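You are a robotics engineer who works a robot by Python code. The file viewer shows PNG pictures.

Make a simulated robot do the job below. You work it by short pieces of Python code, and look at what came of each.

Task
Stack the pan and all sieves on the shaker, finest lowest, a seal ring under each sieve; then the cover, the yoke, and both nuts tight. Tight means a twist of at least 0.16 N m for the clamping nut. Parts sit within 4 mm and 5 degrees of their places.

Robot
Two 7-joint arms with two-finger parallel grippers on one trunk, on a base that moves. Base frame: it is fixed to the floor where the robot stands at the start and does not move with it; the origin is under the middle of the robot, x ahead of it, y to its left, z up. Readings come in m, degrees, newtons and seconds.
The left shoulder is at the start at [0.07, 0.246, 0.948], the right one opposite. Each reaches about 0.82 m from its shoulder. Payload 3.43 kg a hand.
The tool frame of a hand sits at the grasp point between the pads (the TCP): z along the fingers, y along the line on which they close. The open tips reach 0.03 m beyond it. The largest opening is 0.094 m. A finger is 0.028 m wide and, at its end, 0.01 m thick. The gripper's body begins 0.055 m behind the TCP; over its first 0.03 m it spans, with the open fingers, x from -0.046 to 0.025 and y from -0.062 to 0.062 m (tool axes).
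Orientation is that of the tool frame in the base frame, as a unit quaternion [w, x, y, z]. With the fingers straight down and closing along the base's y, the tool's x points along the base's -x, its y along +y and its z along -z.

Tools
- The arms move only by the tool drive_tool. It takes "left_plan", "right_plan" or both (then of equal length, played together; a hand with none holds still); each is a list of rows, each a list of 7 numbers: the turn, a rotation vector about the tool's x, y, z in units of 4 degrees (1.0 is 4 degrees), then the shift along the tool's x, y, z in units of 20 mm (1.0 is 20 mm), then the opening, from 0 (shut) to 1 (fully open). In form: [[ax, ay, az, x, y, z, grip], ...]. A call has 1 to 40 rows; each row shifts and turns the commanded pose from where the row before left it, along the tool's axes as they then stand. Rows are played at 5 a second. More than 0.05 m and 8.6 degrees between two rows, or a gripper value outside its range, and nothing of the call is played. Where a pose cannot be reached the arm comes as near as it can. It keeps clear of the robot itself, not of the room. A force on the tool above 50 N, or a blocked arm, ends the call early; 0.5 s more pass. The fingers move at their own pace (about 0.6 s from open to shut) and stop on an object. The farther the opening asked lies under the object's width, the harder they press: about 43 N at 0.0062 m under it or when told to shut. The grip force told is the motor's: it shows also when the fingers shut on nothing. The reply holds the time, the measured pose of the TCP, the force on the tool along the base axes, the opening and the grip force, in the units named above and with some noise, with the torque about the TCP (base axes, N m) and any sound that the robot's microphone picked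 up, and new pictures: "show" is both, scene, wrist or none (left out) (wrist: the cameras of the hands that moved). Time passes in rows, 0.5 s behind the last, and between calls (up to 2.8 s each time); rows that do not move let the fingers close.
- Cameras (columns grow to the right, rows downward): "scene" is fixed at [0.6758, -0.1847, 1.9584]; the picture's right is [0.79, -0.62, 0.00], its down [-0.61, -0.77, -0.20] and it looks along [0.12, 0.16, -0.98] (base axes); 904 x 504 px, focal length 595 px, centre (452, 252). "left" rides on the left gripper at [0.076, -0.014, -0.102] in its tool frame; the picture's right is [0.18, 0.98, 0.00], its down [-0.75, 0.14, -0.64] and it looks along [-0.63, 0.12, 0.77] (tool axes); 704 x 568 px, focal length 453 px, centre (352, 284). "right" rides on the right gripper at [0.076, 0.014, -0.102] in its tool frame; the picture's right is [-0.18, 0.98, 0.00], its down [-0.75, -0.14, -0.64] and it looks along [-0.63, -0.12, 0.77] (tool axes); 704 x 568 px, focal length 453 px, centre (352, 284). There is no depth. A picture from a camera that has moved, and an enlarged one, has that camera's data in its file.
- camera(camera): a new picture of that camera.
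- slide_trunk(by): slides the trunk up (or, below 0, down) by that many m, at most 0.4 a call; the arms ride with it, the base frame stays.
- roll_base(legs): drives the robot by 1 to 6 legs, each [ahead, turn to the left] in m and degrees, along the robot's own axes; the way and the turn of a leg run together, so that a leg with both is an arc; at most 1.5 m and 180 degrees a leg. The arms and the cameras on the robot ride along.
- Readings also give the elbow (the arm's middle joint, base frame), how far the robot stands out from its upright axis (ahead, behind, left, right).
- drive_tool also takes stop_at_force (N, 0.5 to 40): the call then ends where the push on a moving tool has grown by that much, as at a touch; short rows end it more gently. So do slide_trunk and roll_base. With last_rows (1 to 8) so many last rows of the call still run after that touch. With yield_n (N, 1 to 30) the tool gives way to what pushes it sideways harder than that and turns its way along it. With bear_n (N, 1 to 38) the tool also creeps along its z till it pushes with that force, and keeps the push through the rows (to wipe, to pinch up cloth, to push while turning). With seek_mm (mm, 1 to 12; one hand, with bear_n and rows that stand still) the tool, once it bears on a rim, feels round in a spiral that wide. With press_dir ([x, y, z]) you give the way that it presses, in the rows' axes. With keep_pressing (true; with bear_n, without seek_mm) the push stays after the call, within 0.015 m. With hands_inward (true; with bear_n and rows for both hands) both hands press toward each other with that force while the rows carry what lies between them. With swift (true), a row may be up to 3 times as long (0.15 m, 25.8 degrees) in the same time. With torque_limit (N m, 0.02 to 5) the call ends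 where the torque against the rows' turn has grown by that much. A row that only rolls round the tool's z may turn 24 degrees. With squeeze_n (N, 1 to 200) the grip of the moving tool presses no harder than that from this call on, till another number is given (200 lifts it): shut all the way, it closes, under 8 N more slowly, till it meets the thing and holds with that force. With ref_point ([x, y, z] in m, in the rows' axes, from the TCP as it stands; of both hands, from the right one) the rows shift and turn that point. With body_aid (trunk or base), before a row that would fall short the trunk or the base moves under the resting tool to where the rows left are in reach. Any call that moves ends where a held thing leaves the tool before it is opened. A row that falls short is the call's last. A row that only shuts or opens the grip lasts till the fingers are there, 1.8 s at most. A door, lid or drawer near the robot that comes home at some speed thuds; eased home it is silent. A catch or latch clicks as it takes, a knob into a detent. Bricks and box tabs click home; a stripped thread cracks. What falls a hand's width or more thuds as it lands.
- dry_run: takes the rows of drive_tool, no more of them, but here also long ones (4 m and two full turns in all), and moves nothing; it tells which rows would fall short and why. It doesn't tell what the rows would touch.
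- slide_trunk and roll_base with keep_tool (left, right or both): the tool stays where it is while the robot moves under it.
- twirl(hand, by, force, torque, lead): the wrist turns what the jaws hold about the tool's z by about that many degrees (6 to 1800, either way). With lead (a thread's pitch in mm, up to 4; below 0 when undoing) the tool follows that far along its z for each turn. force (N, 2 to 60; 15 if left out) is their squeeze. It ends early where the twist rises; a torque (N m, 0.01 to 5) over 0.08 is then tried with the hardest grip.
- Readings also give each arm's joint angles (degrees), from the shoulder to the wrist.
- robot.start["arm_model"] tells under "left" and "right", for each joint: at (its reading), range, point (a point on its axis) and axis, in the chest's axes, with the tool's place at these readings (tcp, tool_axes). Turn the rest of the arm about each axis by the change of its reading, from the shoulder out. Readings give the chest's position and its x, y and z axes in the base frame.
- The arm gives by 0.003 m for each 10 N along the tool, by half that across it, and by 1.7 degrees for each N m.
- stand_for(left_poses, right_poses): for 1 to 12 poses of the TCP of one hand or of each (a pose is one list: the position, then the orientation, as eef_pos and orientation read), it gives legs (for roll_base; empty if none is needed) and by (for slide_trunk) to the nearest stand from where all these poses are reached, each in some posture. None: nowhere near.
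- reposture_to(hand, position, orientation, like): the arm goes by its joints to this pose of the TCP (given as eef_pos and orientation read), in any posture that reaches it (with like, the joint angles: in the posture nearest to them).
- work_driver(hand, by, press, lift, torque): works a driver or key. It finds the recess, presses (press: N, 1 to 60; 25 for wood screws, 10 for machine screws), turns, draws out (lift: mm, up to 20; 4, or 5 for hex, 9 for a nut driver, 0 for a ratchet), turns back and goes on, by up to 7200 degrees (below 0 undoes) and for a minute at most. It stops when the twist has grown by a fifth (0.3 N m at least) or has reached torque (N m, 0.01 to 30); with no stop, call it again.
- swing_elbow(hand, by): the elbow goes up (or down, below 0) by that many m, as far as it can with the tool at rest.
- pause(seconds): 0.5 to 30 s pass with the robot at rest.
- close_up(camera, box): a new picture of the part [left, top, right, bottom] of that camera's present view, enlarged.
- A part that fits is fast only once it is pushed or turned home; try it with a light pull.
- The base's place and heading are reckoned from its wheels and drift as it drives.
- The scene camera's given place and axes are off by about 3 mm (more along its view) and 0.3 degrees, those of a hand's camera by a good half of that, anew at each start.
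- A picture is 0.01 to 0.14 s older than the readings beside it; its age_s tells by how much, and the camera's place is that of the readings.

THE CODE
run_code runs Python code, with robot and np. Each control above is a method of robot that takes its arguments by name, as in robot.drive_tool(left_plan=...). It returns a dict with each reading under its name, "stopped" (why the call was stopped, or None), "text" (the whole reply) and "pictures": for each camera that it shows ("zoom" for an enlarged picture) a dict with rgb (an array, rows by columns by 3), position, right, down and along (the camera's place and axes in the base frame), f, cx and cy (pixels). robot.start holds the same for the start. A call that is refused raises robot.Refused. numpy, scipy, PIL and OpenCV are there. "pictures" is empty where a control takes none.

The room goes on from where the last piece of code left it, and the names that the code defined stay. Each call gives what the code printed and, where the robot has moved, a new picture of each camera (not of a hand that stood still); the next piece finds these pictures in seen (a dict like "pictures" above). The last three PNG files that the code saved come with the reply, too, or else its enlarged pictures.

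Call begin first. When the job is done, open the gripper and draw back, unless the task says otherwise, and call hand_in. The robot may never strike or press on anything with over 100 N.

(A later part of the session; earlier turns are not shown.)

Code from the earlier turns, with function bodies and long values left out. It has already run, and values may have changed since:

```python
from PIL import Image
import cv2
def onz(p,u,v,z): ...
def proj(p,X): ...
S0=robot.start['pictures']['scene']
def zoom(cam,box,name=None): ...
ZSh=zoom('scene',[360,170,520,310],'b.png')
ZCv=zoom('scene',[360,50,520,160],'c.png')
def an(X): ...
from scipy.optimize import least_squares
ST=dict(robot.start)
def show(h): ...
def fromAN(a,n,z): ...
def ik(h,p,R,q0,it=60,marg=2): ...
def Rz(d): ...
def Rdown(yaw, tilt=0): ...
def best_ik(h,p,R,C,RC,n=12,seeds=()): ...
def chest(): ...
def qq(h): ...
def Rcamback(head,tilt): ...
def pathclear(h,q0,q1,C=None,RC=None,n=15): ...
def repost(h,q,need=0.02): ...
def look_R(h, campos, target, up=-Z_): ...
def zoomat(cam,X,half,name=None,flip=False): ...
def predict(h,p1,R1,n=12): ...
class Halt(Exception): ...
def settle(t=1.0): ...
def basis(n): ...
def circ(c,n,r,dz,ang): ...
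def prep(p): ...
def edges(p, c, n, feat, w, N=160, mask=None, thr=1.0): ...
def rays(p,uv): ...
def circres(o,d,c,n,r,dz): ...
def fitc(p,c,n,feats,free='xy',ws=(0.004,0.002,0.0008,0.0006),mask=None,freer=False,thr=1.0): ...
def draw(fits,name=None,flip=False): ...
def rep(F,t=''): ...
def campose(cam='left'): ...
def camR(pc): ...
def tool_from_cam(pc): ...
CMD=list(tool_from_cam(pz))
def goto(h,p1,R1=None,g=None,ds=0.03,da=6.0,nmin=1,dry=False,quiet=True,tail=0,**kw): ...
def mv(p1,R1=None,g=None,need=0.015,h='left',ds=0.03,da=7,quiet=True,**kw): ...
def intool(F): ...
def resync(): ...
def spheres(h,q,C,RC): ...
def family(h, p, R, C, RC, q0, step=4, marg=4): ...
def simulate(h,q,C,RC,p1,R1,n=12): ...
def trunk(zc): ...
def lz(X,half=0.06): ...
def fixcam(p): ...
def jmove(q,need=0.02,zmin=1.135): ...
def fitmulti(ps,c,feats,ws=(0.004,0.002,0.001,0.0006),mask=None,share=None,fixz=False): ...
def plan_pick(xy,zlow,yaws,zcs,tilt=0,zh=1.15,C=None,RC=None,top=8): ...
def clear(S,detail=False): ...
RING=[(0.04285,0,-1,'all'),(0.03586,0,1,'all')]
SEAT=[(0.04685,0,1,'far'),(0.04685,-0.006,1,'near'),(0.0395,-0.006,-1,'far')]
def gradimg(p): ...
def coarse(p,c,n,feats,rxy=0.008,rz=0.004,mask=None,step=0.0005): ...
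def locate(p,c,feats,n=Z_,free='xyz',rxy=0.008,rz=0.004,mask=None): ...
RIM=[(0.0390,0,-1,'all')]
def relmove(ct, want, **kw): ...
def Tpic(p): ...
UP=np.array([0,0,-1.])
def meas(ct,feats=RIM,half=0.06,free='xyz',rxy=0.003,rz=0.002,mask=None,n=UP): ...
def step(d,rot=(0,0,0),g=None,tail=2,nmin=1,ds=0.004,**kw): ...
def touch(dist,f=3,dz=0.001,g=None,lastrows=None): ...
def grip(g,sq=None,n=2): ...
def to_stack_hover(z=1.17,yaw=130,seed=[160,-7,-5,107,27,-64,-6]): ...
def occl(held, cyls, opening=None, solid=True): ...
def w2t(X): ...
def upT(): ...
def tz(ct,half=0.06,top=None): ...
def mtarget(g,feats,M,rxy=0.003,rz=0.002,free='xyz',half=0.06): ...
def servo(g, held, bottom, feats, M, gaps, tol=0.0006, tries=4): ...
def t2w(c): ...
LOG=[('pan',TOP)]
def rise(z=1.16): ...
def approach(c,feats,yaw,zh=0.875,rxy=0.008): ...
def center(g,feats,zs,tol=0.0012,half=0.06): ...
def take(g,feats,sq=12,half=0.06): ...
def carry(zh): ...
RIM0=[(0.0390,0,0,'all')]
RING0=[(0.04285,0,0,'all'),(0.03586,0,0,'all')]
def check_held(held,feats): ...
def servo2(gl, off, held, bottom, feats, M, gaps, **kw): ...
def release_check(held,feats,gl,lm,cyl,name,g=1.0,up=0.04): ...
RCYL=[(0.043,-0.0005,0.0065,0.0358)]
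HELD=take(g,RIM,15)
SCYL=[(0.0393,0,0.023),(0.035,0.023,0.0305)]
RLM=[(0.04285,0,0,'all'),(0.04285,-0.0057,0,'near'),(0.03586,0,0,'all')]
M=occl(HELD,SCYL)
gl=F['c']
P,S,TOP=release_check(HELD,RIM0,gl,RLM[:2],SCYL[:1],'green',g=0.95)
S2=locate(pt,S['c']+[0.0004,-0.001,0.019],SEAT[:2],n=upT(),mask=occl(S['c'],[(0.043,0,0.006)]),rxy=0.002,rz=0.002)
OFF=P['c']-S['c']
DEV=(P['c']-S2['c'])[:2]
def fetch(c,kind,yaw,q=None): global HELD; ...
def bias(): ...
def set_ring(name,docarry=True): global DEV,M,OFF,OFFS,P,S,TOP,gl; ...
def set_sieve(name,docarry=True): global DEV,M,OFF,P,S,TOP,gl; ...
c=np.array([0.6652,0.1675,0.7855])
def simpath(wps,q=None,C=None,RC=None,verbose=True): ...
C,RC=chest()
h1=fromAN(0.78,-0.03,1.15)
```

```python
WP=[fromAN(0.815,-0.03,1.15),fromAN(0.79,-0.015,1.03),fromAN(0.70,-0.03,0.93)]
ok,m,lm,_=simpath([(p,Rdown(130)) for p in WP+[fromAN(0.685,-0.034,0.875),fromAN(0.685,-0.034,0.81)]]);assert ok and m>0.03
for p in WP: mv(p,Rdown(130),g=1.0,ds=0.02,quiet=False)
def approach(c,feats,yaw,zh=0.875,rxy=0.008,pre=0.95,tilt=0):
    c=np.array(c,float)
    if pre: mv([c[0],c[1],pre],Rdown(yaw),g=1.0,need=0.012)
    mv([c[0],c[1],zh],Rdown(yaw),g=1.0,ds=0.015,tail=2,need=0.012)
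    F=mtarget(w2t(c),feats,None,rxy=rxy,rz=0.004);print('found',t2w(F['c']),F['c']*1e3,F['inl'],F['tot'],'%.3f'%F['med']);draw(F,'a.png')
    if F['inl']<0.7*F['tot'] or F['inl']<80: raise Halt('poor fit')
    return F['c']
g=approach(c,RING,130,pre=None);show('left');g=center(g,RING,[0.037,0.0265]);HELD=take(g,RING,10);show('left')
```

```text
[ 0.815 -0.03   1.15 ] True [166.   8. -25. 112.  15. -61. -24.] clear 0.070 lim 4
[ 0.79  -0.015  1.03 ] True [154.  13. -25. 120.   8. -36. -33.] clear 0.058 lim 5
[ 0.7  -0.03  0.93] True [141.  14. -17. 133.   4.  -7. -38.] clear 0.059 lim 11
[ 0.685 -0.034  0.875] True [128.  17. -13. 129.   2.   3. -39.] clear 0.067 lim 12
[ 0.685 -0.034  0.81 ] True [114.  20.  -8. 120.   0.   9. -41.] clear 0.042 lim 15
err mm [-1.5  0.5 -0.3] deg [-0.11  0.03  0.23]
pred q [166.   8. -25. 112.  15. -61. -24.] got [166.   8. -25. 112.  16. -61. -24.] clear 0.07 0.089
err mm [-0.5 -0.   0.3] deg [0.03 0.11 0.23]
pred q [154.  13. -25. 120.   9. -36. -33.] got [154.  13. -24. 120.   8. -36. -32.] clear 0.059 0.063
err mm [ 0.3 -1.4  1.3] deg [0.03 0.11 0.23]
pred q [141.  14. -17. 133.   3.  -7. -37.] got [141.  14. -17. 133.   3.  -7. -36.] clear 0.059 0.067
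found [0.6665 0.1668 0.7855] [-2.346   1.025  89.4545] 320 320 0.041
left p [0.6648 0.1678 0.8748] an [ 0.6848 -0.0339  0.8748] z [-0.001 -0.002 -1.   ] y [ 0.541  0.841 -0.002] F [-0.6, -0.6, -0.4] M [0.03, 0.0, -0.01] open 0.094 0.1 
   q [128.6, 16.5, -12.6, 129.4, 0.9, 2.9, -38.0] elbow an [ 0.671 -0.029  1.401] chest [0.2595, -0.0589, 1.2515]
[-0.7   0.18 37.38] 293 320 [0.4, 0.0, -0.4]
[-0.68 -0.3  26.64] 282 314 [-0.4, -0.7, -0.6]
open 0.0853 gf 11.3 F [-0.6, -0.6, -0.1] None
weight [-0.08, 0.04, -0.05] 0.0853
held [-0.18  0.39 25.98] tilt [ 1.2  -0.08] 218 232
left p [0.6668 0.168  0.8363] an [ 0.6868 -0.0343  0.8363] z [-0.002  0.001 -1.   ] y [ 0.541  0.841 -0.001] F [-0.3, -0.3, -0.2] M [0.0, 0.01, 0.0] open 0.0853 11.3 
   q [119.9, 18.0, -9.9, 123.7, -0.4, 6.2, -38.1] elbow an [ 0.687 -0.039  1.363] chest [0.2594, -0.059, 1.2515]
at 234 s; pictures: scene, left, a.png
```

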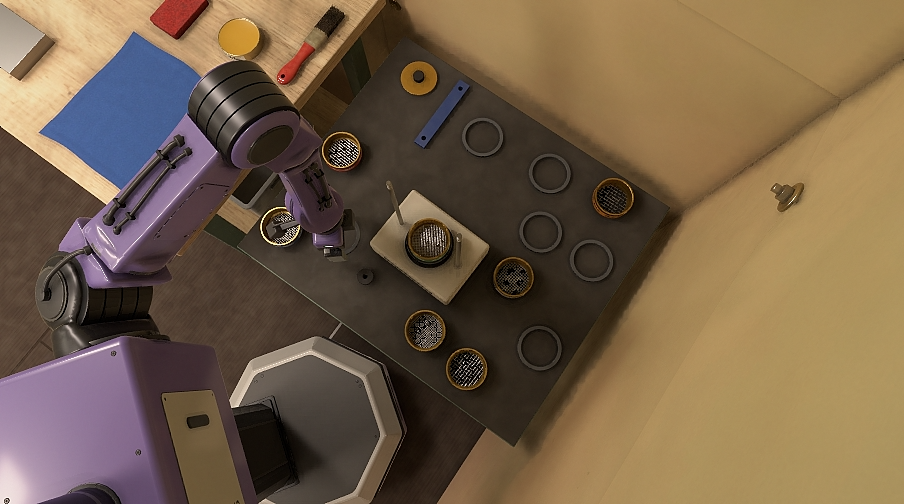

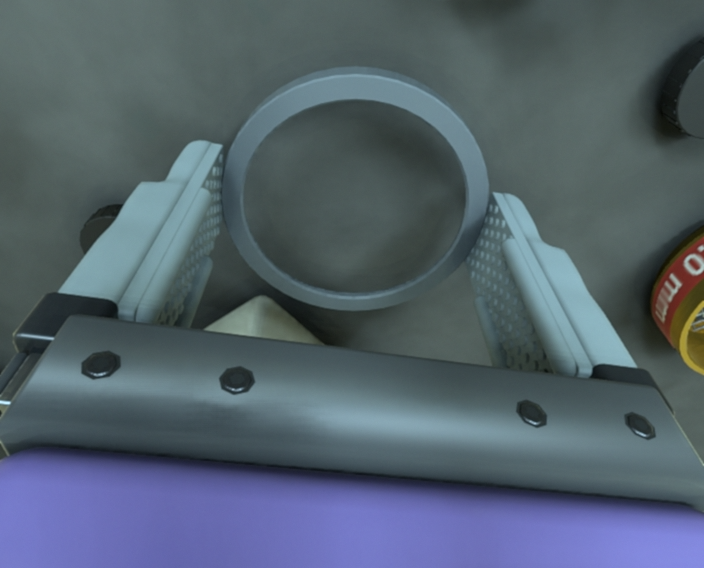

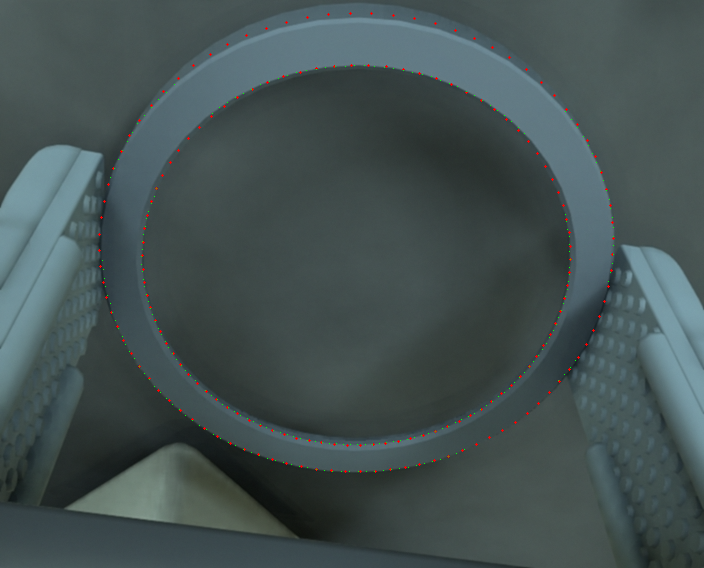

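```python
F=meas(HELD,RLM,free='xyzt',mask=occl(np.zeros(3),[]),rxy=0.0015,rz=0.001);print(F['c']*1e3,np.degrees(F['n'][:2]),F['inl'],F['tot']);draw(F,'b.png');HELD=F['c']
def take(g,feats,sq=12,half=0.06):
    if feats is RING: feats=RLM
    grip(0,sq,n=4)
    mv(CMD[0]+[0,0,0.025],ds=0.008,tail=4,need=0.01);print('weight',ST['left_mean force'],ST['left_opening'])
    F=meas(g,feats,free='xyzt',mask=occl(np.zeros(3),[]),half=half,rxy=0.002,rz=0.001);print('held',(F['c']*1e3).round(2),'tilt',np.degrees(F['n'][:2]).round(2),F['inl'],F['tot']);draw(F,'b.png')
    if F['inl']<40 or abs(F['c'][2]-g[2])>0.002: raise Halt('held piece not as expected')
    return F['c']
mv([CMD[0][0],CMD[0][1],0.89],ds=0.015)
for p in WP[::-1]: mv(p,Rdown(130),ds=0.02)
set_ring('ring2')
```

```text
[-0.2312  0.3276 25.9465] [ 1.0945 -0.2176] 262 281
q [162.1, -6.0, -4.6, 105.8, 26.8, -67.0, -4.2] stopped None minclear post0 0.093
left p [0.7928 0.0341 1.1692] an [ 0.7681 -0.1992  1.1692] z [ 0.  0. -1.] y [0.546 0.838 0.   ] F [0.3, 0.0, -0.8] M [0.0, 0.03, -0.02] open 0.0853 11.1 
   q [162.2, -6.0, -4.6, 106.1, 26.7, -66.7, -4.4] elbow an [ 0.507 -0.061  1.518] chest [0.2594, -0.058, 1.2525]
held now [-0.16  0.1   0.45] tilt [1.58 0.06] 175 225
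rim [-0.1062 -1.2272 54.9137] 63 via ring [-0.1635 -1.1997 55.3165] 69
gap 14.4 off [1.04 0.87] 70 89 0.123 [-0.7, 0.2, -0.3]
gap 5.9 off [-1.14 -0.79] 76 92 0.068 [0.2, -0.4, -0.8]
gap 8.5 off [-0.5   0.66] 72 92 0.077 [-0.3, 1.2, 0.4]
gap 10.6 off [-0.16  0.64] 84 104 0.129 [-0.3, 0.9, -0.1]
gap 13.3 off [-1.33  0.26] 73 97 0.125 [0.2, 0.0, -0.1]
True [0.3, 0.3, 0.5] 0.0042999999999999705
held now [-0.04  0.01  0.8 ] tilt [-0.06 -0.38] 171 191
ring rel. rim [  0.8201  -0.3351 -15.1354] 73
Traceback (most recent call last):
  File "code61", line 12, in <module>
    set_ring('ring2')
    ~~~~~~~~^^^^^^^^^
  File "code57", line 27, in set_ring
    if not r['stopped'] or rel[2]<-0.0035 or np.abs(np.degrees(H['n'][:2])).max()>1.5: raise Halt('not seated?')
                                                                                       ^^^^^^^^^^^^^^^^^^^^^^^^^
Halt: not seated?
at 255 s; pictures: scene, left, b.png, a.png
```

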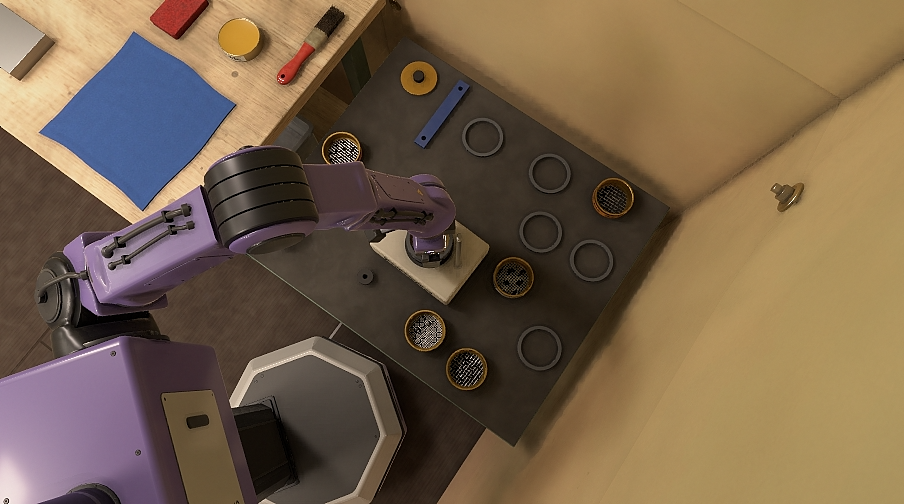

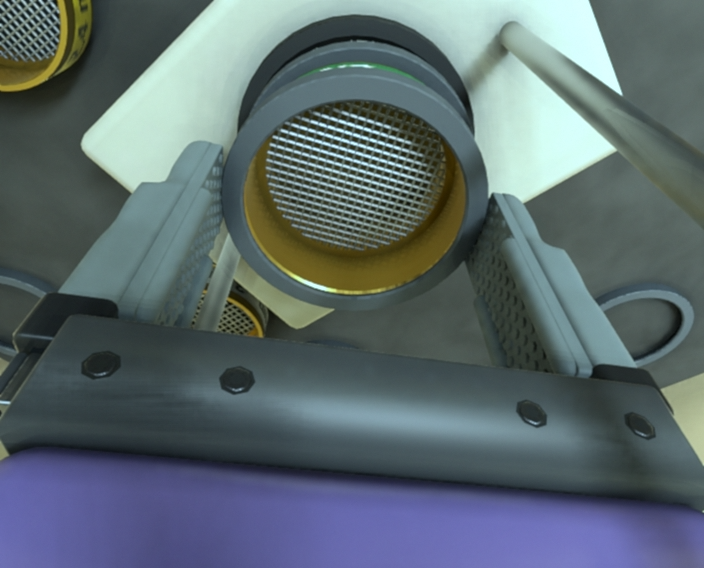

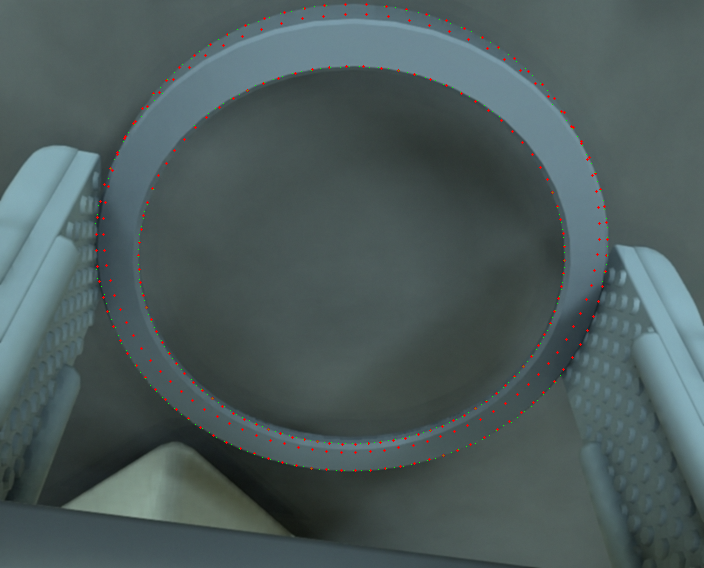

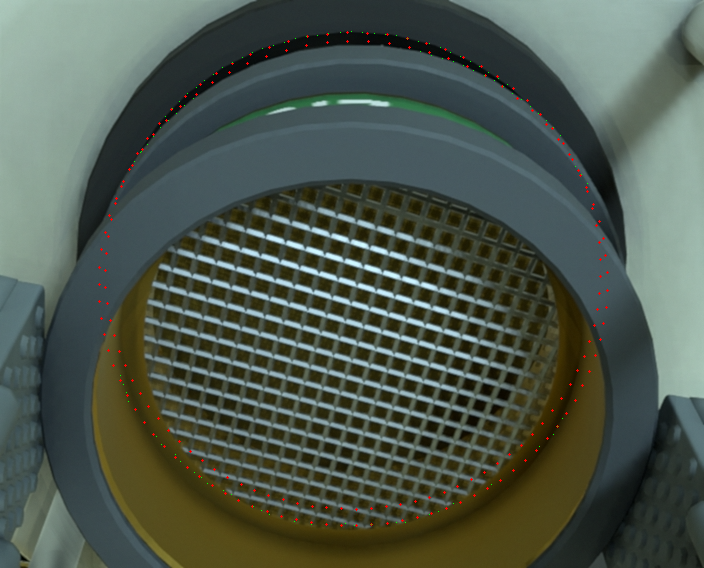

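```python
show('left')
SEATW=np.array([0.7940,0.0340,0.8467])
pt=tz(np.array([0,0,0.045]),0.07,top=0.07)
Fs=locate(pt,w2t(SEATW),SEAT[:2],n=upT(),free='xyz',rxy=0.004,rz=0.001,mask=occl(w2t(LOG[1][1]),[(0.043,-0.03,0.006)]));print('seat',Fs['c']*1e3,Fs['inl'],Fs['tot'],w2t(SEATW)*1e3)
g1=Fs['c']+[-0.00042,0.00103,-0.019]
Fl=fitc(pt,g1,upT(),RLM[:2],free='xy',ws=(0.0006,0.0005),mask=M);print('ring1',Fl['c']*1e3,g1*1e3,Fl['inl'],Fl['tot'])
H=locate(pt,HELD,RLM,n=UP,free='xyzt',rxy=0.0015,rz=0.001,mask=occl(np.zeros(3),[]));print('held',H['c']*1e3,np.degrees(H['n'][:2]),H['inl'],H['tot'])
print('ring2 rel. rim',(H['c']-Fl['c']-OFF)*1e3);draw([Fs,Fl,H],'a.png')
_=zoom('left',[215,60,495,320],'b.png')
```

```text
left p [0.7952 0.0327 0.9175] an [ 0.77   -0.2012  0.9175] z [-0.001 -0.002 -1.   ] y [ 0.546  0.838 -0.002] F [0.3, 0.3, 0.5] M [0.0, 0.01, -0.01] open 0.0853 10.9 
   q [126.5, -3.9, -3.5, 102.6, 19.9, -28.4, -18.6] elbow an [ 0.622 -0.125  1.4  ] chest [0.2594, -0.0577, 1.2521]
seat [ 1.0682  0.7527 70.8827] 57 57 [ 1.7555  0.5693 70.7981]
ring1 [ 0.6754  1.5843 51.8831] [ 0.6482  1.7827 51.8827] 58 78
held [-0.3475  0.459  26.3517] [1.2642 0.9875] 195 241
ring2 rel. rim [-0.3617 -0.4758 -1.0509]
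at 255 s; pictures: a.png, b.png
```

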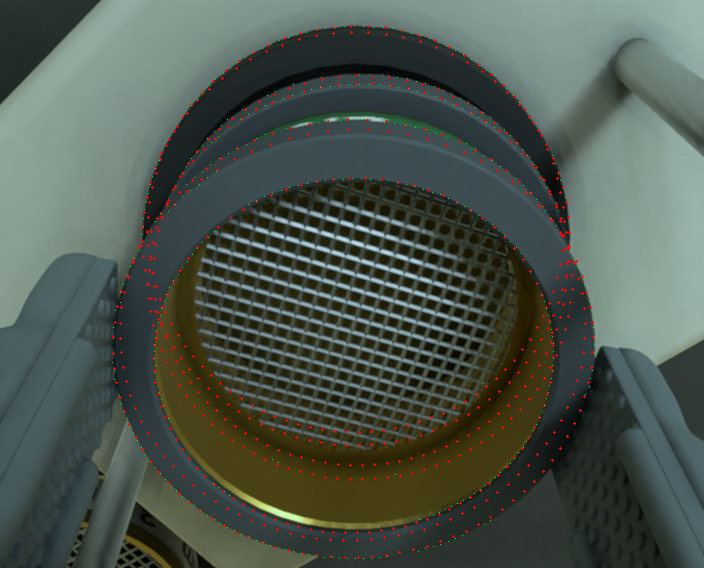

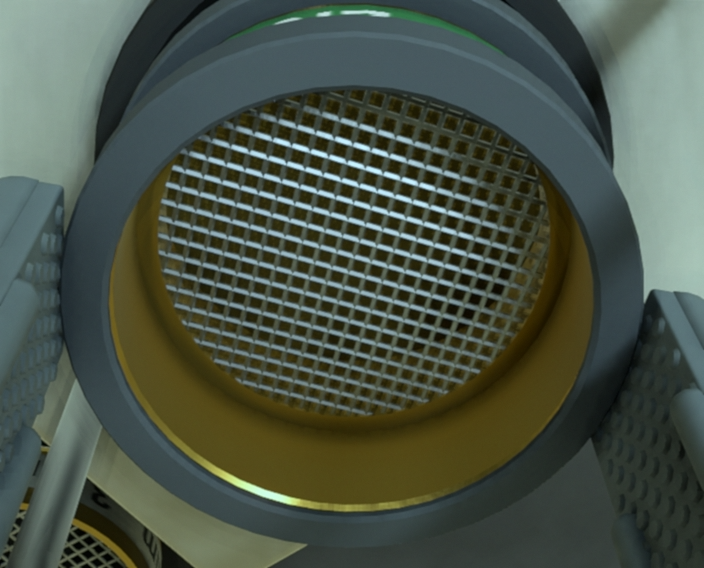

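```python
def fo(f): return np.array([f[4][0],f[4][1],0.]) if len(f)>4 else np.zeros(3)
def coarse(p,c,n,feats,rxy=0.008,rz=0.004,mask=None,step=0.0005):
    gx,gy=gradimg(p);H,W=gx.shape[:2];c=np.array(c,float);e1,e2,n=basis(n)
    ang=np.linspace(0,2*np.pi,72,endpoint=False);v=c-p['position'];v/=abs(v@n)
    if rxy<=0.003: step=0.0003
    ds=np.arange(-rxy,rxy+1e-9,step);dzs=np.arange(-rz,rz+1e-9,0.001)
    off=np.array([e1*a+e2*b+v*k for k in dzs for a in ds for b in ds]);score=np.zeros(len(off))
    for f in feats:
        r,dz,pol,side=f[:4];cc=c+fo(f)
        X,rad=circ(cc,n,r,dz,ang);vd=p['position']-X;fc=(vd*rad).sum(1)/np.linalg.norm(vd,axis=1)
        k=np.ones(len(X),bool) if side=='all' else (fc>0.03 if side=='near' else fc<-0.03)
        if mask is not None:k&=mask(X)
        if k.sum()==0: continue
        uv=proj(p,X);t=proj(p,circ(cc,n,r,dz,ang+1e-3)[0])-uv;nn=np.stack([t[:,1],-t[:,0]],1);nn/=np.linalg.norm(nn,axis=1)[:,None]
        nn*=np.sign((nn*(proj(p,X+rad*1e-3)-uv)).sum(1))[:,None];X=X[k];nn=nn[k]
        U=proj(p,X[None]+off[:,None]).astype(int);ok=(U[...,0]>=0)&(U[...,0]<W)&(U[...,1]>=0)&(U[...,1]<H);U=np.clip(U,0,[W-1,H-1])
        d=gx[U[...,1],U[...,0]]*nn[None,:,0:1]+gy[U[...,1],U[...,0]]*nn[None,:,1:2]
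        g=np.linalg.norm(d,axis=2)/1.732 if pol==0 else pol*d.mean(2)
        score+=(np.clip(g,0,3)*ok).sum(1)
    return c+off[score.argmax()]
def fitc(p,c,n,feats,free='xy',ws=(0.004,0.002,0.0008,0.0006),mask=None,freer=False,thr=1.0,zprior=None):
    c=np.array(c,float);n=np.array(n,float);feats=[list(f) for f in feats];o=np.array(p['position'])
    for w in ws:
        E=[edges(p,c+fo(f),n,f,w,mask=mask,thr=thr) for f in feats];Ds=[rays(p,e) for e in E];e1,e2,n=basis(n)
        fr=free if w<=0.002 else 'xy'
        def un(x):
            c2=c+e1*x[0]+e2*x[1]+(n*x[2] if 'z' in fr else 0);n2=n+(e1*x[3]+e2*x[4])*10 if 't' in fr else n
            return c2,n2/np.linalg.norm(n2),[f[0]+(x[5+i] if (freer and w<=0.002) else 0) for i,f in enumerate(feats)]
        def res(x):
            c2,n2,rs=un(x);pr=x*1e-3
            rb=np.concatenate([circres(o,d,c2+fo(f),n2,r,f[1]) for d,f,r in zip(Ds,feats,rs)])*1000
            fs=max(0.1,w*150);rb=np.sign(rb)*fs*np.sqrt(np.log1p((rb/fs)**2))
            return np.concatenate([rb,pr*1000,[0 if zprior is None else (c2[2]-zprior)*1000*0.3]])
        s=least_squares(res,np.zeros(5+len(feats)),x_scale=1e-3)
        c,n,rs=un(s.x)
        for f,r in zip(feats,rs):f[0]=r
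    rr=np.concatenate([circres(o,d,c+fo(f),n,f[0],f[1]) for d,f in zip(Ds,feats)])*1000
    return dict(c=c,n=n,feats=feats,E=E,p=p,inl=int((np.abs(rr)<0.25).sum()),tot=len(rr),med=float(np.median(np.abs(rr))))
def draw(fits,name=None,flip=False):
    if isinstance(fits,dict):fits=[fits]
    p=fits[0]['p'];im=np.ascontiguousarray(p['rgb']).copy()
    for F in fits:
        for f,e in zip(F['feats'],F['E']):
            uv=proj(p,circ(F['c']+fo(f),F['n'],f[0],f[1],np.linspace(0,2*np.pi,60,endpoint=False))[0])
            for u in uv: cv2.circle(im,(int(u[0]),int(u[1])),1,(255,0,0),-1)
            for u in e: cv2.circle(im,(int(u[0]),int(u[1])),0,(0,255,0),-1)
    if flip: im=im[::-1,::-1]
    if name: Image.fromarray(im).save(name)
    return im
def mstack(g,zw,feats,M,rxy=0.0025,pt=None):
    # a piece of the stack whose height zw is known; g gives the guess for x,y in the tool frame
    g=np.array(g,float);g[2]=w2t([TOP[0],TOP[1],zw])[2]
    if pt is None: pt=tz(g,0.066,top=0.058)
    c=coarse(pt,g,upT(),feats,rxy,0.0,M);return fitc(pt,c,upT(),feats,free='xyz',ws=(0.0007,0.0005,0.0005),mask=M,zprior=g[2])
def servo3(g,zw,aim,bottom,feats,M,gaps,tol=0.0006,tries=4):
    g=np.array(g,float)
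    for gi,gap in enumerate(gaps):
        for k in range(tries if gi==len(gaps)-1 else 1):
            d=g-np.array([aim[0],aim[1],bottom+gap])
            if k>0:
                if np.linalg.norm(d[:2])<tol: break
                d[2]=0
                if np.linalg.norm(d)<0.0012: d*=0.9
            step(d,ds=0.006)
            F=mstack(g-d,zw,feats,M);g=F['c'];print('gap %.1f'%((g[2]-bottom)*1e3),'off',((g-aim)[:2]*1e3).round(2),F['inl'],F['tot'],'%.3f'%F['med'],ST['left_contact_force'])
            if F['inl']<30 or F['inl']<0.6*F['tot']: draw(F,'a.png');raise Halt('poor fit')
    draw(F,'a.png');return g
def release_check(held,feats,gl,zl,lm,cyl,name,g=1.0,up=0.04):
    grip(g,n=3);step([0,0,-up],ds=0.01)
    pt=tz(held+[0,0,up+0.008],0.066,top=0.055)
    P=locate(pt,held+[0,0,up],feats,n=upT(),free='xyzt',rxy=0.002,rz=0.002,mask=occl(np.zeros(3),[]))
    S=mstack(gl+P['c']-held,zl,lm,occl(P['c'],cyl),rxy=0.001,pt=pt)
    T=t2w(P['c']);print(name,'top',T,'tilt',np.degrees(P['n'][:2]-upT()[:2]).round(2),P['inl'],P['tot'],'landmark',S['inl'],S['tot'],'diff',((P['c']-S['c'])*1e3).round(2));draw([P,S],'a.png')
    LOG.append((name,T));return P,S,T
HELD=H['c']
P,S,TOP=release_check(HELD,RLM,Fl['c'],LOG[1][1][2],RLM[:2],RCYL,'ring2');OFFS=P['c']-S['c']-OFF;DEV=DEV+OFFS[:2];print('over rim',OFFS*1e3,'DEV',DEV*1e3)
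```

```text
open 0.0939 gf 0.1 F [0.5, 0.3, -0.4] None
ring2 top [0.7959 0.0323 0.8916] tilt [0.2  0.46] 240 276 landmark 60 76 diff [ -1.35  -1.04 -26.41]
over rim [-0.6885 -0.3876 -1.9327] DEV [-1.5547 -0.3039]
at 258 s; pictures: scene, left, a.png
```

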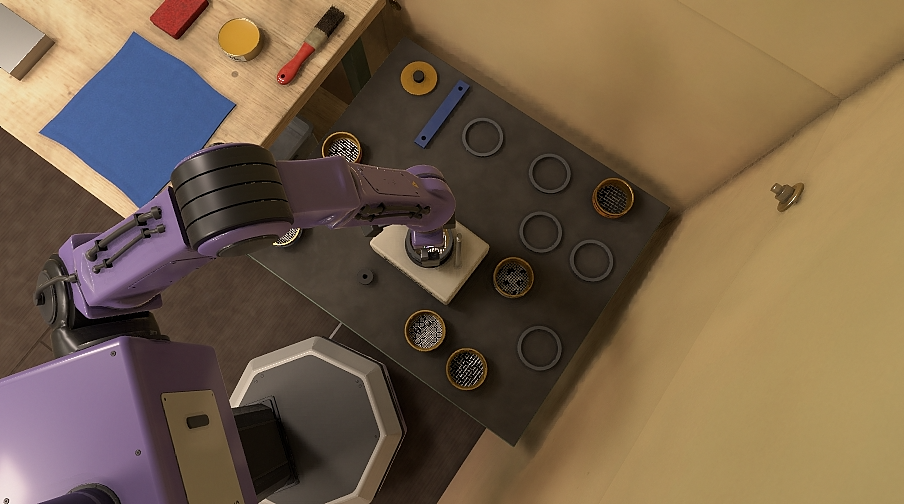

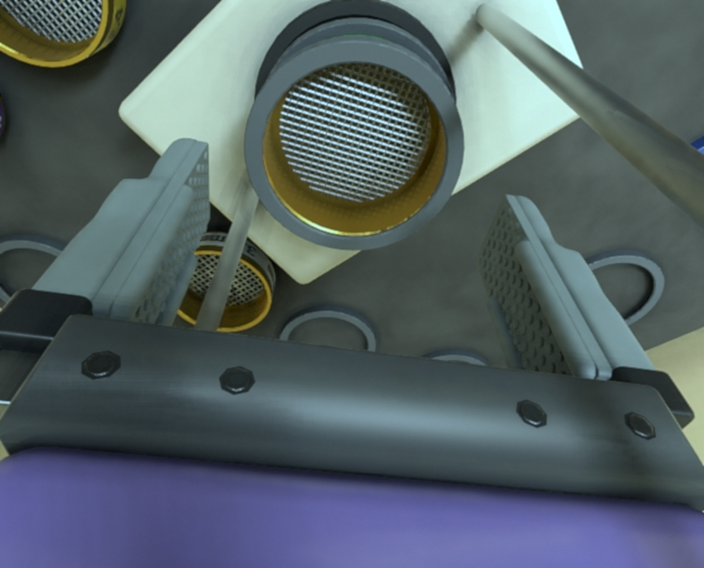

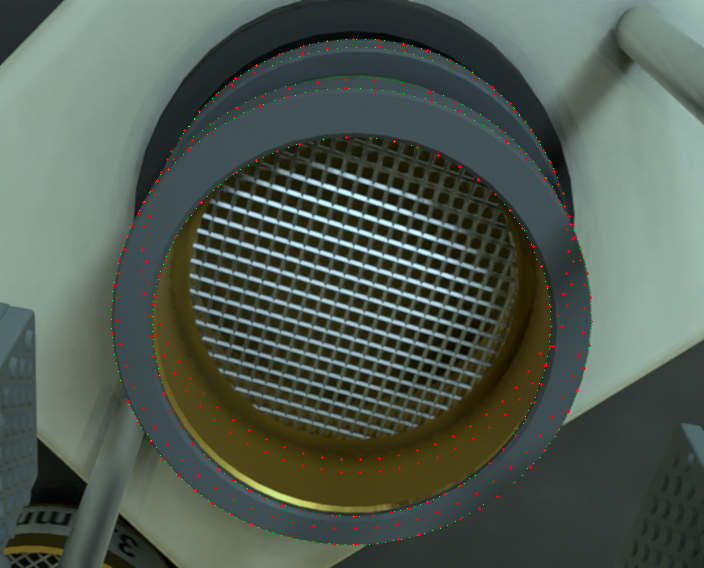

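```python
shk=np.array([onz(ZSh,u,v,0.84)[:2] for u,v in [(199,264),(356,70),(632,272),(474,480)]]);print([an([*s,0])[:2] for s in shk])
ITEMS={'blue':(onz(S0,280,226,.81),0.04,0.811),'red':(onz(S0,341,150,.81),0.04,0.811),'yel':(onz(S0,425,330,.81),0.04,0.811),'pur':(np.array([0.7038,-0.1941,.81]),0.04,0.811),'white':(onz(S0,513,277,.81),0.04,0.811),'org':(onz(S0,613,197,.81),0.04,0.811),
 'cover':(onz(ZCv,356,128,.79),0.04,0.81),'r3':(onz(S0,482,137,.786),.043,.787),'r4':(onz(S0,549,173,.786),.043,.787),'r5':(onz(S0,540,232,.786),.043,.787),'r6':(onz(S0,591,260,.786),.043,.787),'r7':(np.array([0.8408,-0.2509,.786]),.043,.787),'n1':(onz(S0,310,187,.793),.016,.795),'n2':(onz(S0,366,276,.793),.016,.795)}
YK=np.array([onz(ZCv,u,v,0.79)[:2] for u,v in [(334,421),(543,136),(588,164),(380,449)]])
GONE=set()
def nb_clear(name,c,ztcp,yaw,tilt=0,op=0.094):
    R=Rdown(yaw,tilt);p=np.array([c[0],c[1],ztcp]);pts=[]
    for s in (-1,1):
        for x in (-.014,0,.014):
            for y,z in [(op/2,.03),(op/2+.01,.03),(op/2+.015,-.003)]: pts.append(p+R@[x,s*y,z])
    for x,y in [(-.046,.018),(-.046,-.018),(.025,.05),(.025,-.05),(-.025,.05),(-.025,-.05)]: pts.append(p+R@[x,y,-.055])
    pts=np.array(pts);D={}
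    for k,(cc,r,zt) in ITEMS.items():
        if k==name or k in GONE: continue
        D[k]=np.hypot(np.maximum(np.linalg.norm(pts[:,:2]-cc[:2],axis=1)-r,0),np.maximum(pts[:,2]-zt,0)).min()
    for k,poly,zt in [('shaker',shk,0.843),('yoke',YK,0.79)]:
        if k==name or k in GONE: continue
        d=np.array([max(0,-cv2.pointPolygonTest((poly*1000).astype(np.float32),(float(q[0]*1000),float(q[1]*1000)),True))/1000 for q in pts])
        D[k]=np.hypot(d,np.maximum(pts[:,2]-zt,0)).min()
    k=min(D,key=D.get);return k,round(float(D[k]),3)
for nm in ['yel','blue','white','red','pur','r3','r4','r5','r6','r7']:
    c=ITEMS[nm][0];print(nm,an(c).round(3),[(y,*nb_clear(nm,c,0.826 if nm[0]!='r' or nm=='red' else 0.811,y)) for y in range(90,270,20)])
rise()
o=plan_pick(ITEMS['yel'][0],0.82,[110,130],[1.25],top=6)
```

```text
[array([ 0.7051, -0.1032]), array([ 0.8411, -0.1093]), array([ 0.8334, -0.296 ]), array([ 0.6938, -0.2903])]
yel [ 0.631 -0.284  0.81 ] [(90, 'shaker', 0.001), (110, 'shaker', 0.0), (130, 'shaker', 0.008), (150, 'pur', 0.011), (170, 'pur', 0.011), (190, 'pur', 0.01), (210, 'pur', 0.02), (230, 'shaker', 0.022), (250, 'shaker', 0.002)]
blue [0.635 0.072 0.81 ] [(90, 'n1', 0.028), (110, 'n1', 0.026), (130, 'n1', 0.035), (150, 'n1', 0.054), (170, 'n1', 0.071), (190, 'n1', 0.078), (210, 'n1', 0.061), (230, 'n1', 0.042), (250, 'n1', 0.028)]
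white [ 0.813 -0.366  0.81 ] [(90, 'r5', 0.016), (110, 'r5', 0.015), (130, 'r5', 0.022), (150, 'shaker', 0.009), (170, 'shaker', 0.007), (190, 'shaker', 0.007), (210, 'shaker', 0.011), (230, 'shaker', 0.022), (250, 'r5', 0.016)]
red [0.832 0.068 0.81 ] [(90, 'n1', 0.024), (110, 'n1', 0.026), (130, 'n1', 0.041), (150, 'n1', 0.059), (170, 'n1', 0.077), (190, 'n1', 0.066), (210, 'n1', 0.049), (230, 'n1', 0.031), (250, 'n1', 0.023)]
pur [ 0.616 -0.391  0.81 ] [(90, 'r7', 0.056), (110, 'yel', 0.042), (130, 'yel', 0.023), (150, 'yel', 0.011), (170, 'yel', 0.011), (190, 'yel', 0.01), (210, 'yel', 0.02), (230, 'yel', 0.038), (250, 'r7', 0.048)]
r3 [ 1.029 -0.148  0.786] [(90, 'yoke', 0.071), (110, 'yoke', 0.053), (130, 'yoke', 0.038), (150, 'yoke', 0.029), (170, 'yoke', 0.026), (190, 'yoke', 0.027), (210, 'yoke', 0.029), (230, 'yoke', 0.037), (250, 'yoke', 0.052)]
r4 [ 1.042 -0.307  0.786] [(90, 'r5', 0.028), (110, 'r5', 0.027), (130, 'r5', 0.026), (150, 'r5', 0.033), (170, 'org', 0.034), (190, 'org', 0.034), (210, 'org', 0.034), (230, 'org', 0.046), (250, 'r5', 0.04)]
r5 [ 0.926 -0.36   0.786] [(90, 'white', 0.012), (110, 'white', 0.01), (130, 'white', 0.021), (150, 'r6', 0.022), (170, 'r6', 0.014), (190, 'r6', 0.016), (210, 'r6', 0.017), (230, 'white', 0.027), (250, 'white', 0.012)]
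r6 [ 0.936 -0.475  0.786] [(90, 'org', 0.029), (110, 'org', 0.03), (130, 'org', 0.031), (150, 'r5', 0.022), (170, 'r5', 0.014), (190, 'r5', 0.016), (210, 'r5', 0.017), (230, 'r5', 0.03), (250, 'org', 0.037)]
r7 [ 0.731 -0.486  0.786] [(90, 'pur', 0.056), (110, 'white', 0.05), (130, 'white', 0.042), (150, 'white', 0.043), (170, 'white', 0.044), (190, 'pur', 0.057), (210, 'pur', 0.046), (230, 'pur', 0.046), (250, 'pur', 0.046)]
clear 0.052 zc 1.25 yaw 110 [165.   1.  25. 115.   8. -61.  11.] [113. -19.  10. 101.  -9. -13.   1.]
clear 0.052 zc 1.25 yaw 110 [163.   6.  28. 115.   0. -62.  17.] [113. -16.  12. 101. -20. -14.  11.]
clear 0.052 zc 1.25 yaw 130 [166.   0.  25. 115.   8. -61.  30.] [113. -19.  10. 101.  -8. -13.  20.]
clear 0.052 zc 1.25 yaw 110 [160.  11.  32. 115.  -7. -64.  24.] [112. -13.  14. 101. -32. -16.  21.]
clear 0.052 zc 1.25 yaw 110 [156.  16.  35. 115. -13. -67.  31.] [111. -10.  16. 101. -44. -18.  32.]
clear 0.052 zc 1.25 yaw 130 [163.   6.  28. 115.   1. -62.  37.] [113. -16.  12. 101. -19. -14.  30.]
at 262 s; pictures: scene, left
```

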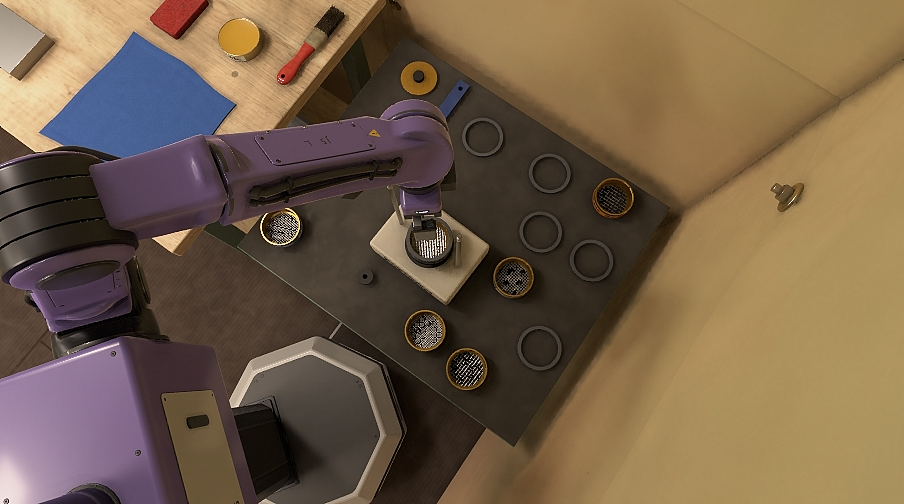

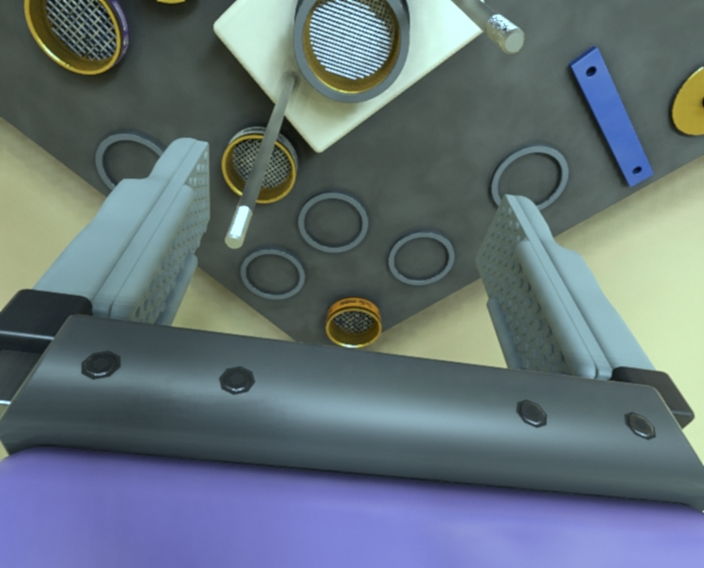

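```python
c=ITEMS['yel'][0];C,RC=chest()
q,ok=ik('left',RC.T@(np.array([c[0],c[1],1.16])-C),RC.T@Rdown(220),[160,11,32,115,-7,-64,134]);print(q,ok)
fetch(c,'sieve',220,q=q);GONE.add('yel');show('left')
```

```text
[160.5022  11.4541  31.8217 115.0738  -5.9282 -65.6664 134.4126] True
q [160.9, 2.1, 13.0, 110.4, 11.2, -65.5, 63.8] stopped None minclear post0 0.072
q [160.1, 12.3, 32.2, 115.1, -7.0, -66.0, 135.2] stopped None minclear post1 0.086
True [110. -13.  13.  99. -34. -15. 132.] table 0.044
found [ 0.6872 -0.0875  0.81  ] [-0.3717 -1.5353 79.2352] 160 160 0.022
[ 0.39 -0.61 41.74] 157 157 [0.2, -0.6, 0.2]
[-0.73 -0.92 42.62] 160 160 [0.5, 0.7, 0.3]
[-0.71  1.18 41.21] 156 156 [0.0, 0.4, -0.2]
[-0.01  1.02 16.61] 149 149 [0.1, 0.4, 0.0]
open 0.076 gf 13.1 F [-0.2, 0.1, -0.3] None
weight [-0.22, -0.21, -0.77] 0.076
held [-0.1   0.43 16.42] tilt [0.1  0.05] 123 123
left p [ 0.6883 -0.0887  0.8523] an [ 0.6323 -0.2861  0.8523] z [ 0.001 -0.002 -1.   ] y [-0.837  0.546 -0.002] F [-0.5, -0.4, -0.9] M [-0.02, 0.01, -0.03] open 0.076 12.0 
   q [117.4, -11.6, 15.7, 104.3, -30.1, -17.8, 130.3] elbow an [ 0.609 -0.174  1.355] chest [0.2579, -0.0587, 1.2536]
at 279 s; pictures: scene, left, a.png, b.png
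```

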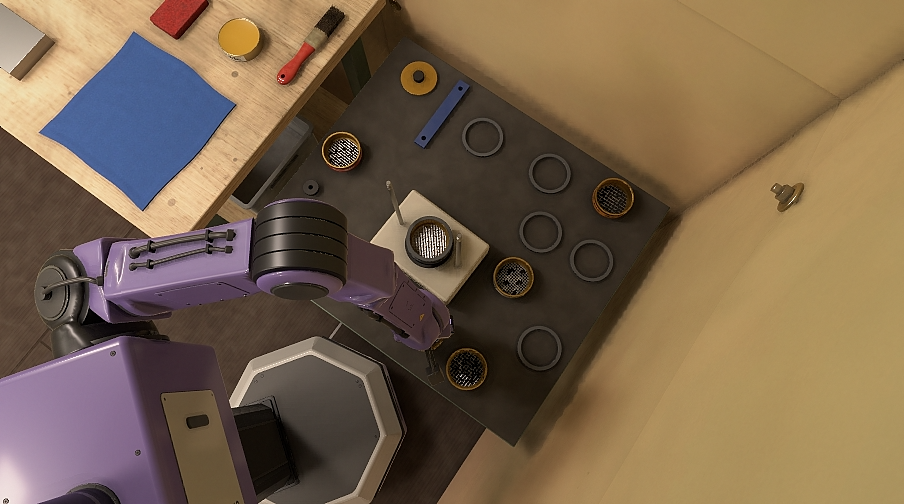

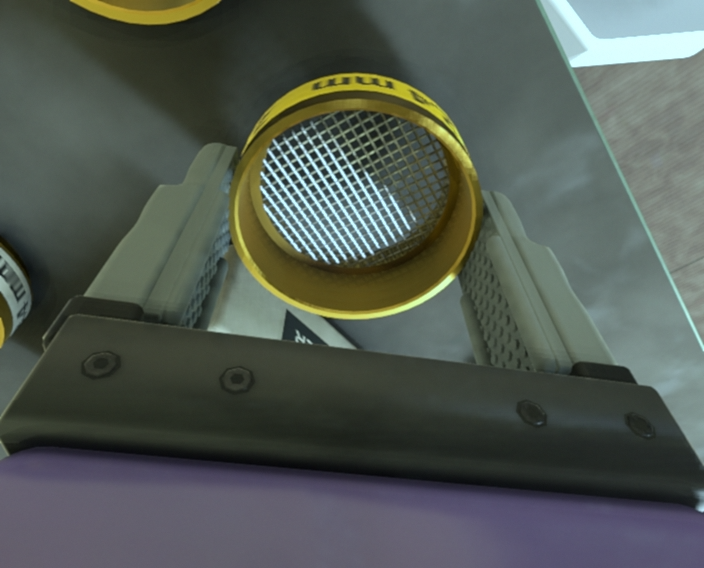

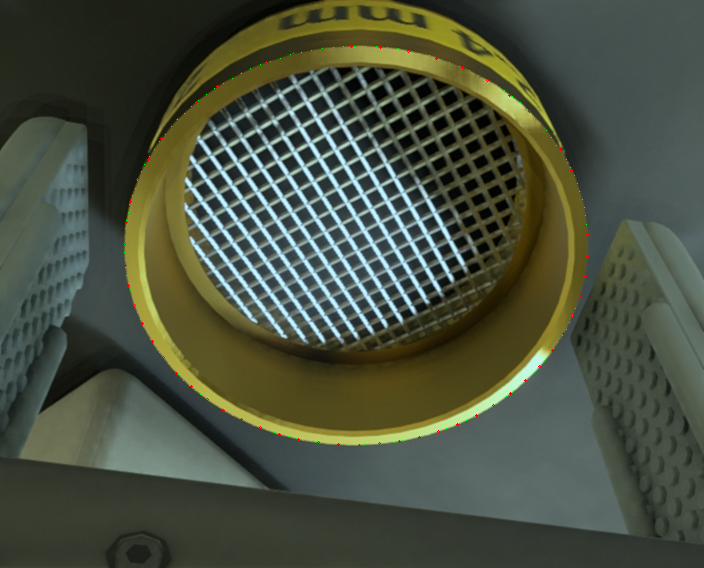

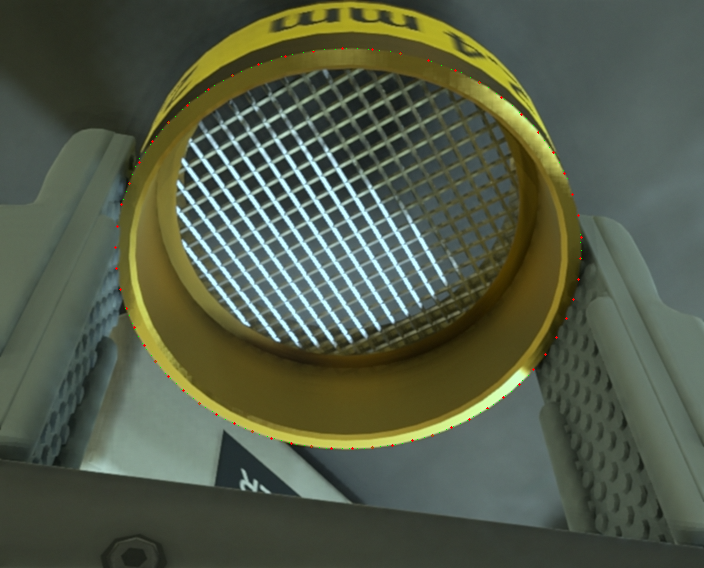

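```python
def carry(zh):
    p=CMD[0].copy()
    if p[2]<0.9: mv([p[0],p[1],0.92],need=0.01,ds=0.02)
    mv([p[0],p[1],1.17],need=0.01)
    to_stack_hover()
    if zh<1.0: mv([TOP[0],TOP[1],1.0],Rdown(130),need=0.005,ds=0.025)
    mv([TOP[0],TOP[1],zh],Rdown(130),need=0.005,ds=0.012,tail=2)
def bias(lim=0.0004): return np.array([*np.clip(-DEV*0.5,-lim,lim),0])
def set_ring(name,docarry=True):
    global P,S,TOP,OFF,DEV,gl,M,OFFS,FT,HELD
    if docarry: carry(TOP[2]+0.032+0.025)
    H=check_held(HELD,RLM)
    if np.linalg.norm(H['c']-HELD)>0.001: raise Halt('ring moved in the fingers')
    M=occl(HELD,RCYL);o=-OFF[:2];zr=TOP[2]
    FT=[(0.039,0,0,'all'),(0.04285,-0.0244,0,'all',o),(0.04285,-0.0301,0,'near',o)]
    F=mstack(w2t(TOP),zr,FT,M,rxy=0.004);print(F['c']*1e3,w2t(TOP)*1e3,F['inl'],F['tot'])
    gl=servo3(F['c'],zr,HELD-bias(),HELD[2]+0.006,FT,M,[0.011,0.0025])
    z0=ST['left_eef_pos'][2];r=touch(0.011,3);dz=z0-r['left_eef_pos'][2];print(bool(r['stopped']),r['left_contact_force'],dz)
    H=check_held(HELD,RLM);F=mstack(gl,zr,FT[1:],M,rxy=0.0015);gl=F['c'];rel=H['c']-gl;print('ring rel. rim',rel*1e3,F['inl']);draw([F],'a.png')
    if not r['stopped'] or rel[2]<-0.0036 or np.abs(np.degrees(H['n'][:2])).max()>2: raise Halt('not seated?')
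    P,S,TOP=release_check(H['c'],RLM,gl,zr,FT[1:],RCYL,name);OFFS=P['c']-S['c'];DEV=DEV+OFFS[:2];print('DEV',DEV*1e3)
def set_sieve(name,docarry=True):
    global P,S,TOP,OFF,DEV,gl,M
    if docarry: carry(TOP[2]+HELD[2]+0.0305+0.022)
    H=check_held(HELD,RIM0);zr=TOP[2]
    if np.linalg.norm(H['c']-HELD)>0.0008: raise Halt('sieve moved in the fingers')
    M=occl(HELD,SCYL);F=mstack(w2t(TOP),zr,RLM,M,rxy=0.004);print(F['c']*1e3,w2t(TOP)*1e3,F['inl'],F['tot'])
    a=np.array([-OFFS[0]/2,-OFFS[1]/2,0])+bias(0.0003)
    gl=servo3(F['c'],zr,HELD-a,HELD[2]+0.0305,RLM,M,[0.010,0.0025])
    z0=ST['left_eef_pos'][2];r=touch(0.014,4);dz=z0-r['left_eef_pos'][2];print(bool(r['stopped']),r['left_contact_force'],dz)
    H=check_held(HELD,RIM0);F=mstack(gl,zr,RLM[:2],M,rxy=0.0015);gl=F['c'];rel=H['c']-gl;print('sieve rel. ring',rel*1e3,F['inl']);draw(F,'a.png')
    if not r['stopped'] or rel[2]<-0.027 or np.abs(np.degrees(H['n'][:2])).max()>1.5: raise Halt('not seated?')
    P,S,TOP=release_check(H['c'],RIM0,gl,zr,RLM[:2],SCYL[:1],name,g=0.95);OFF=P['c']-S['c'];DEV=DEV+OFF[:2];print('DEV',DEV*1e3)
set_sieve('yellow')
```

```text
q [161.8, 2.4, 13.2, 110.2, 11.7, -67.2, 64.5] stopped None minclear post1 0.094
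q [162.2, -6.6, -5.3, 106.0, 27.7, -67.0, -5.1] stopped None minclear post0 0.08
left p [0.792  0.034  1.1691] an [ 0.7673 -0.199   1.1691] z [ 0.001  0.002 -1.   ] y [0.543 0.84  0.002] F [0.2, 0.1, -1.2] M [0.0, 0.01, -0.01] open 0.076 12.6 
   q [162.4, -6.9, -5.0, 106.2, 27.8, -66.8, -4.9] elbow an [ 0.501 -0.061  1.518] chest [0.2582, -0.0595, 1.2505]
held now [-0.12 -0.01  0.18] tilt [0.14 0.08] 125 126
[-0.2183  1.1219 70.1506] [-0.8733  0.2432 69.798 ] 94 114
gap 8.7 off [-0.21  0.76] 77 89 0.079 [0.2, -0.7, -0.1]
gap 2.8 off [-0.19 -0.91] 77 90 0.117 [0.4, -0.1, -0.5]
gap 2.8 off [-0.14 -0.89] 77 86 0.092 [0.3, -0.1, -1.6]
gap 1.7 off [0.01 0.07] 73 80 0.066 [0.3, -0.1, 0.0]
True [-0.2, -0.6, 1.4] 0.00649999999999995
held now [-0.12 -0.01  0.16] tilt [0.06 0.1 ] 118 122
sieve rel. ring [  0.3942   0.1766 -25.2105] 58
open 0.0894 gf 0.1 F [0.4, -0.2, 0.2] None
yellow top [0.7954 0.0328 0.9159] tilt [-0.03 -0.04] 153 154 landmark 95 102 diff [  0.29   0.21 -24.4 ]
DEV [-1.2684 -0.0949]
at 301 s; pictures: scene, left, a.png
```

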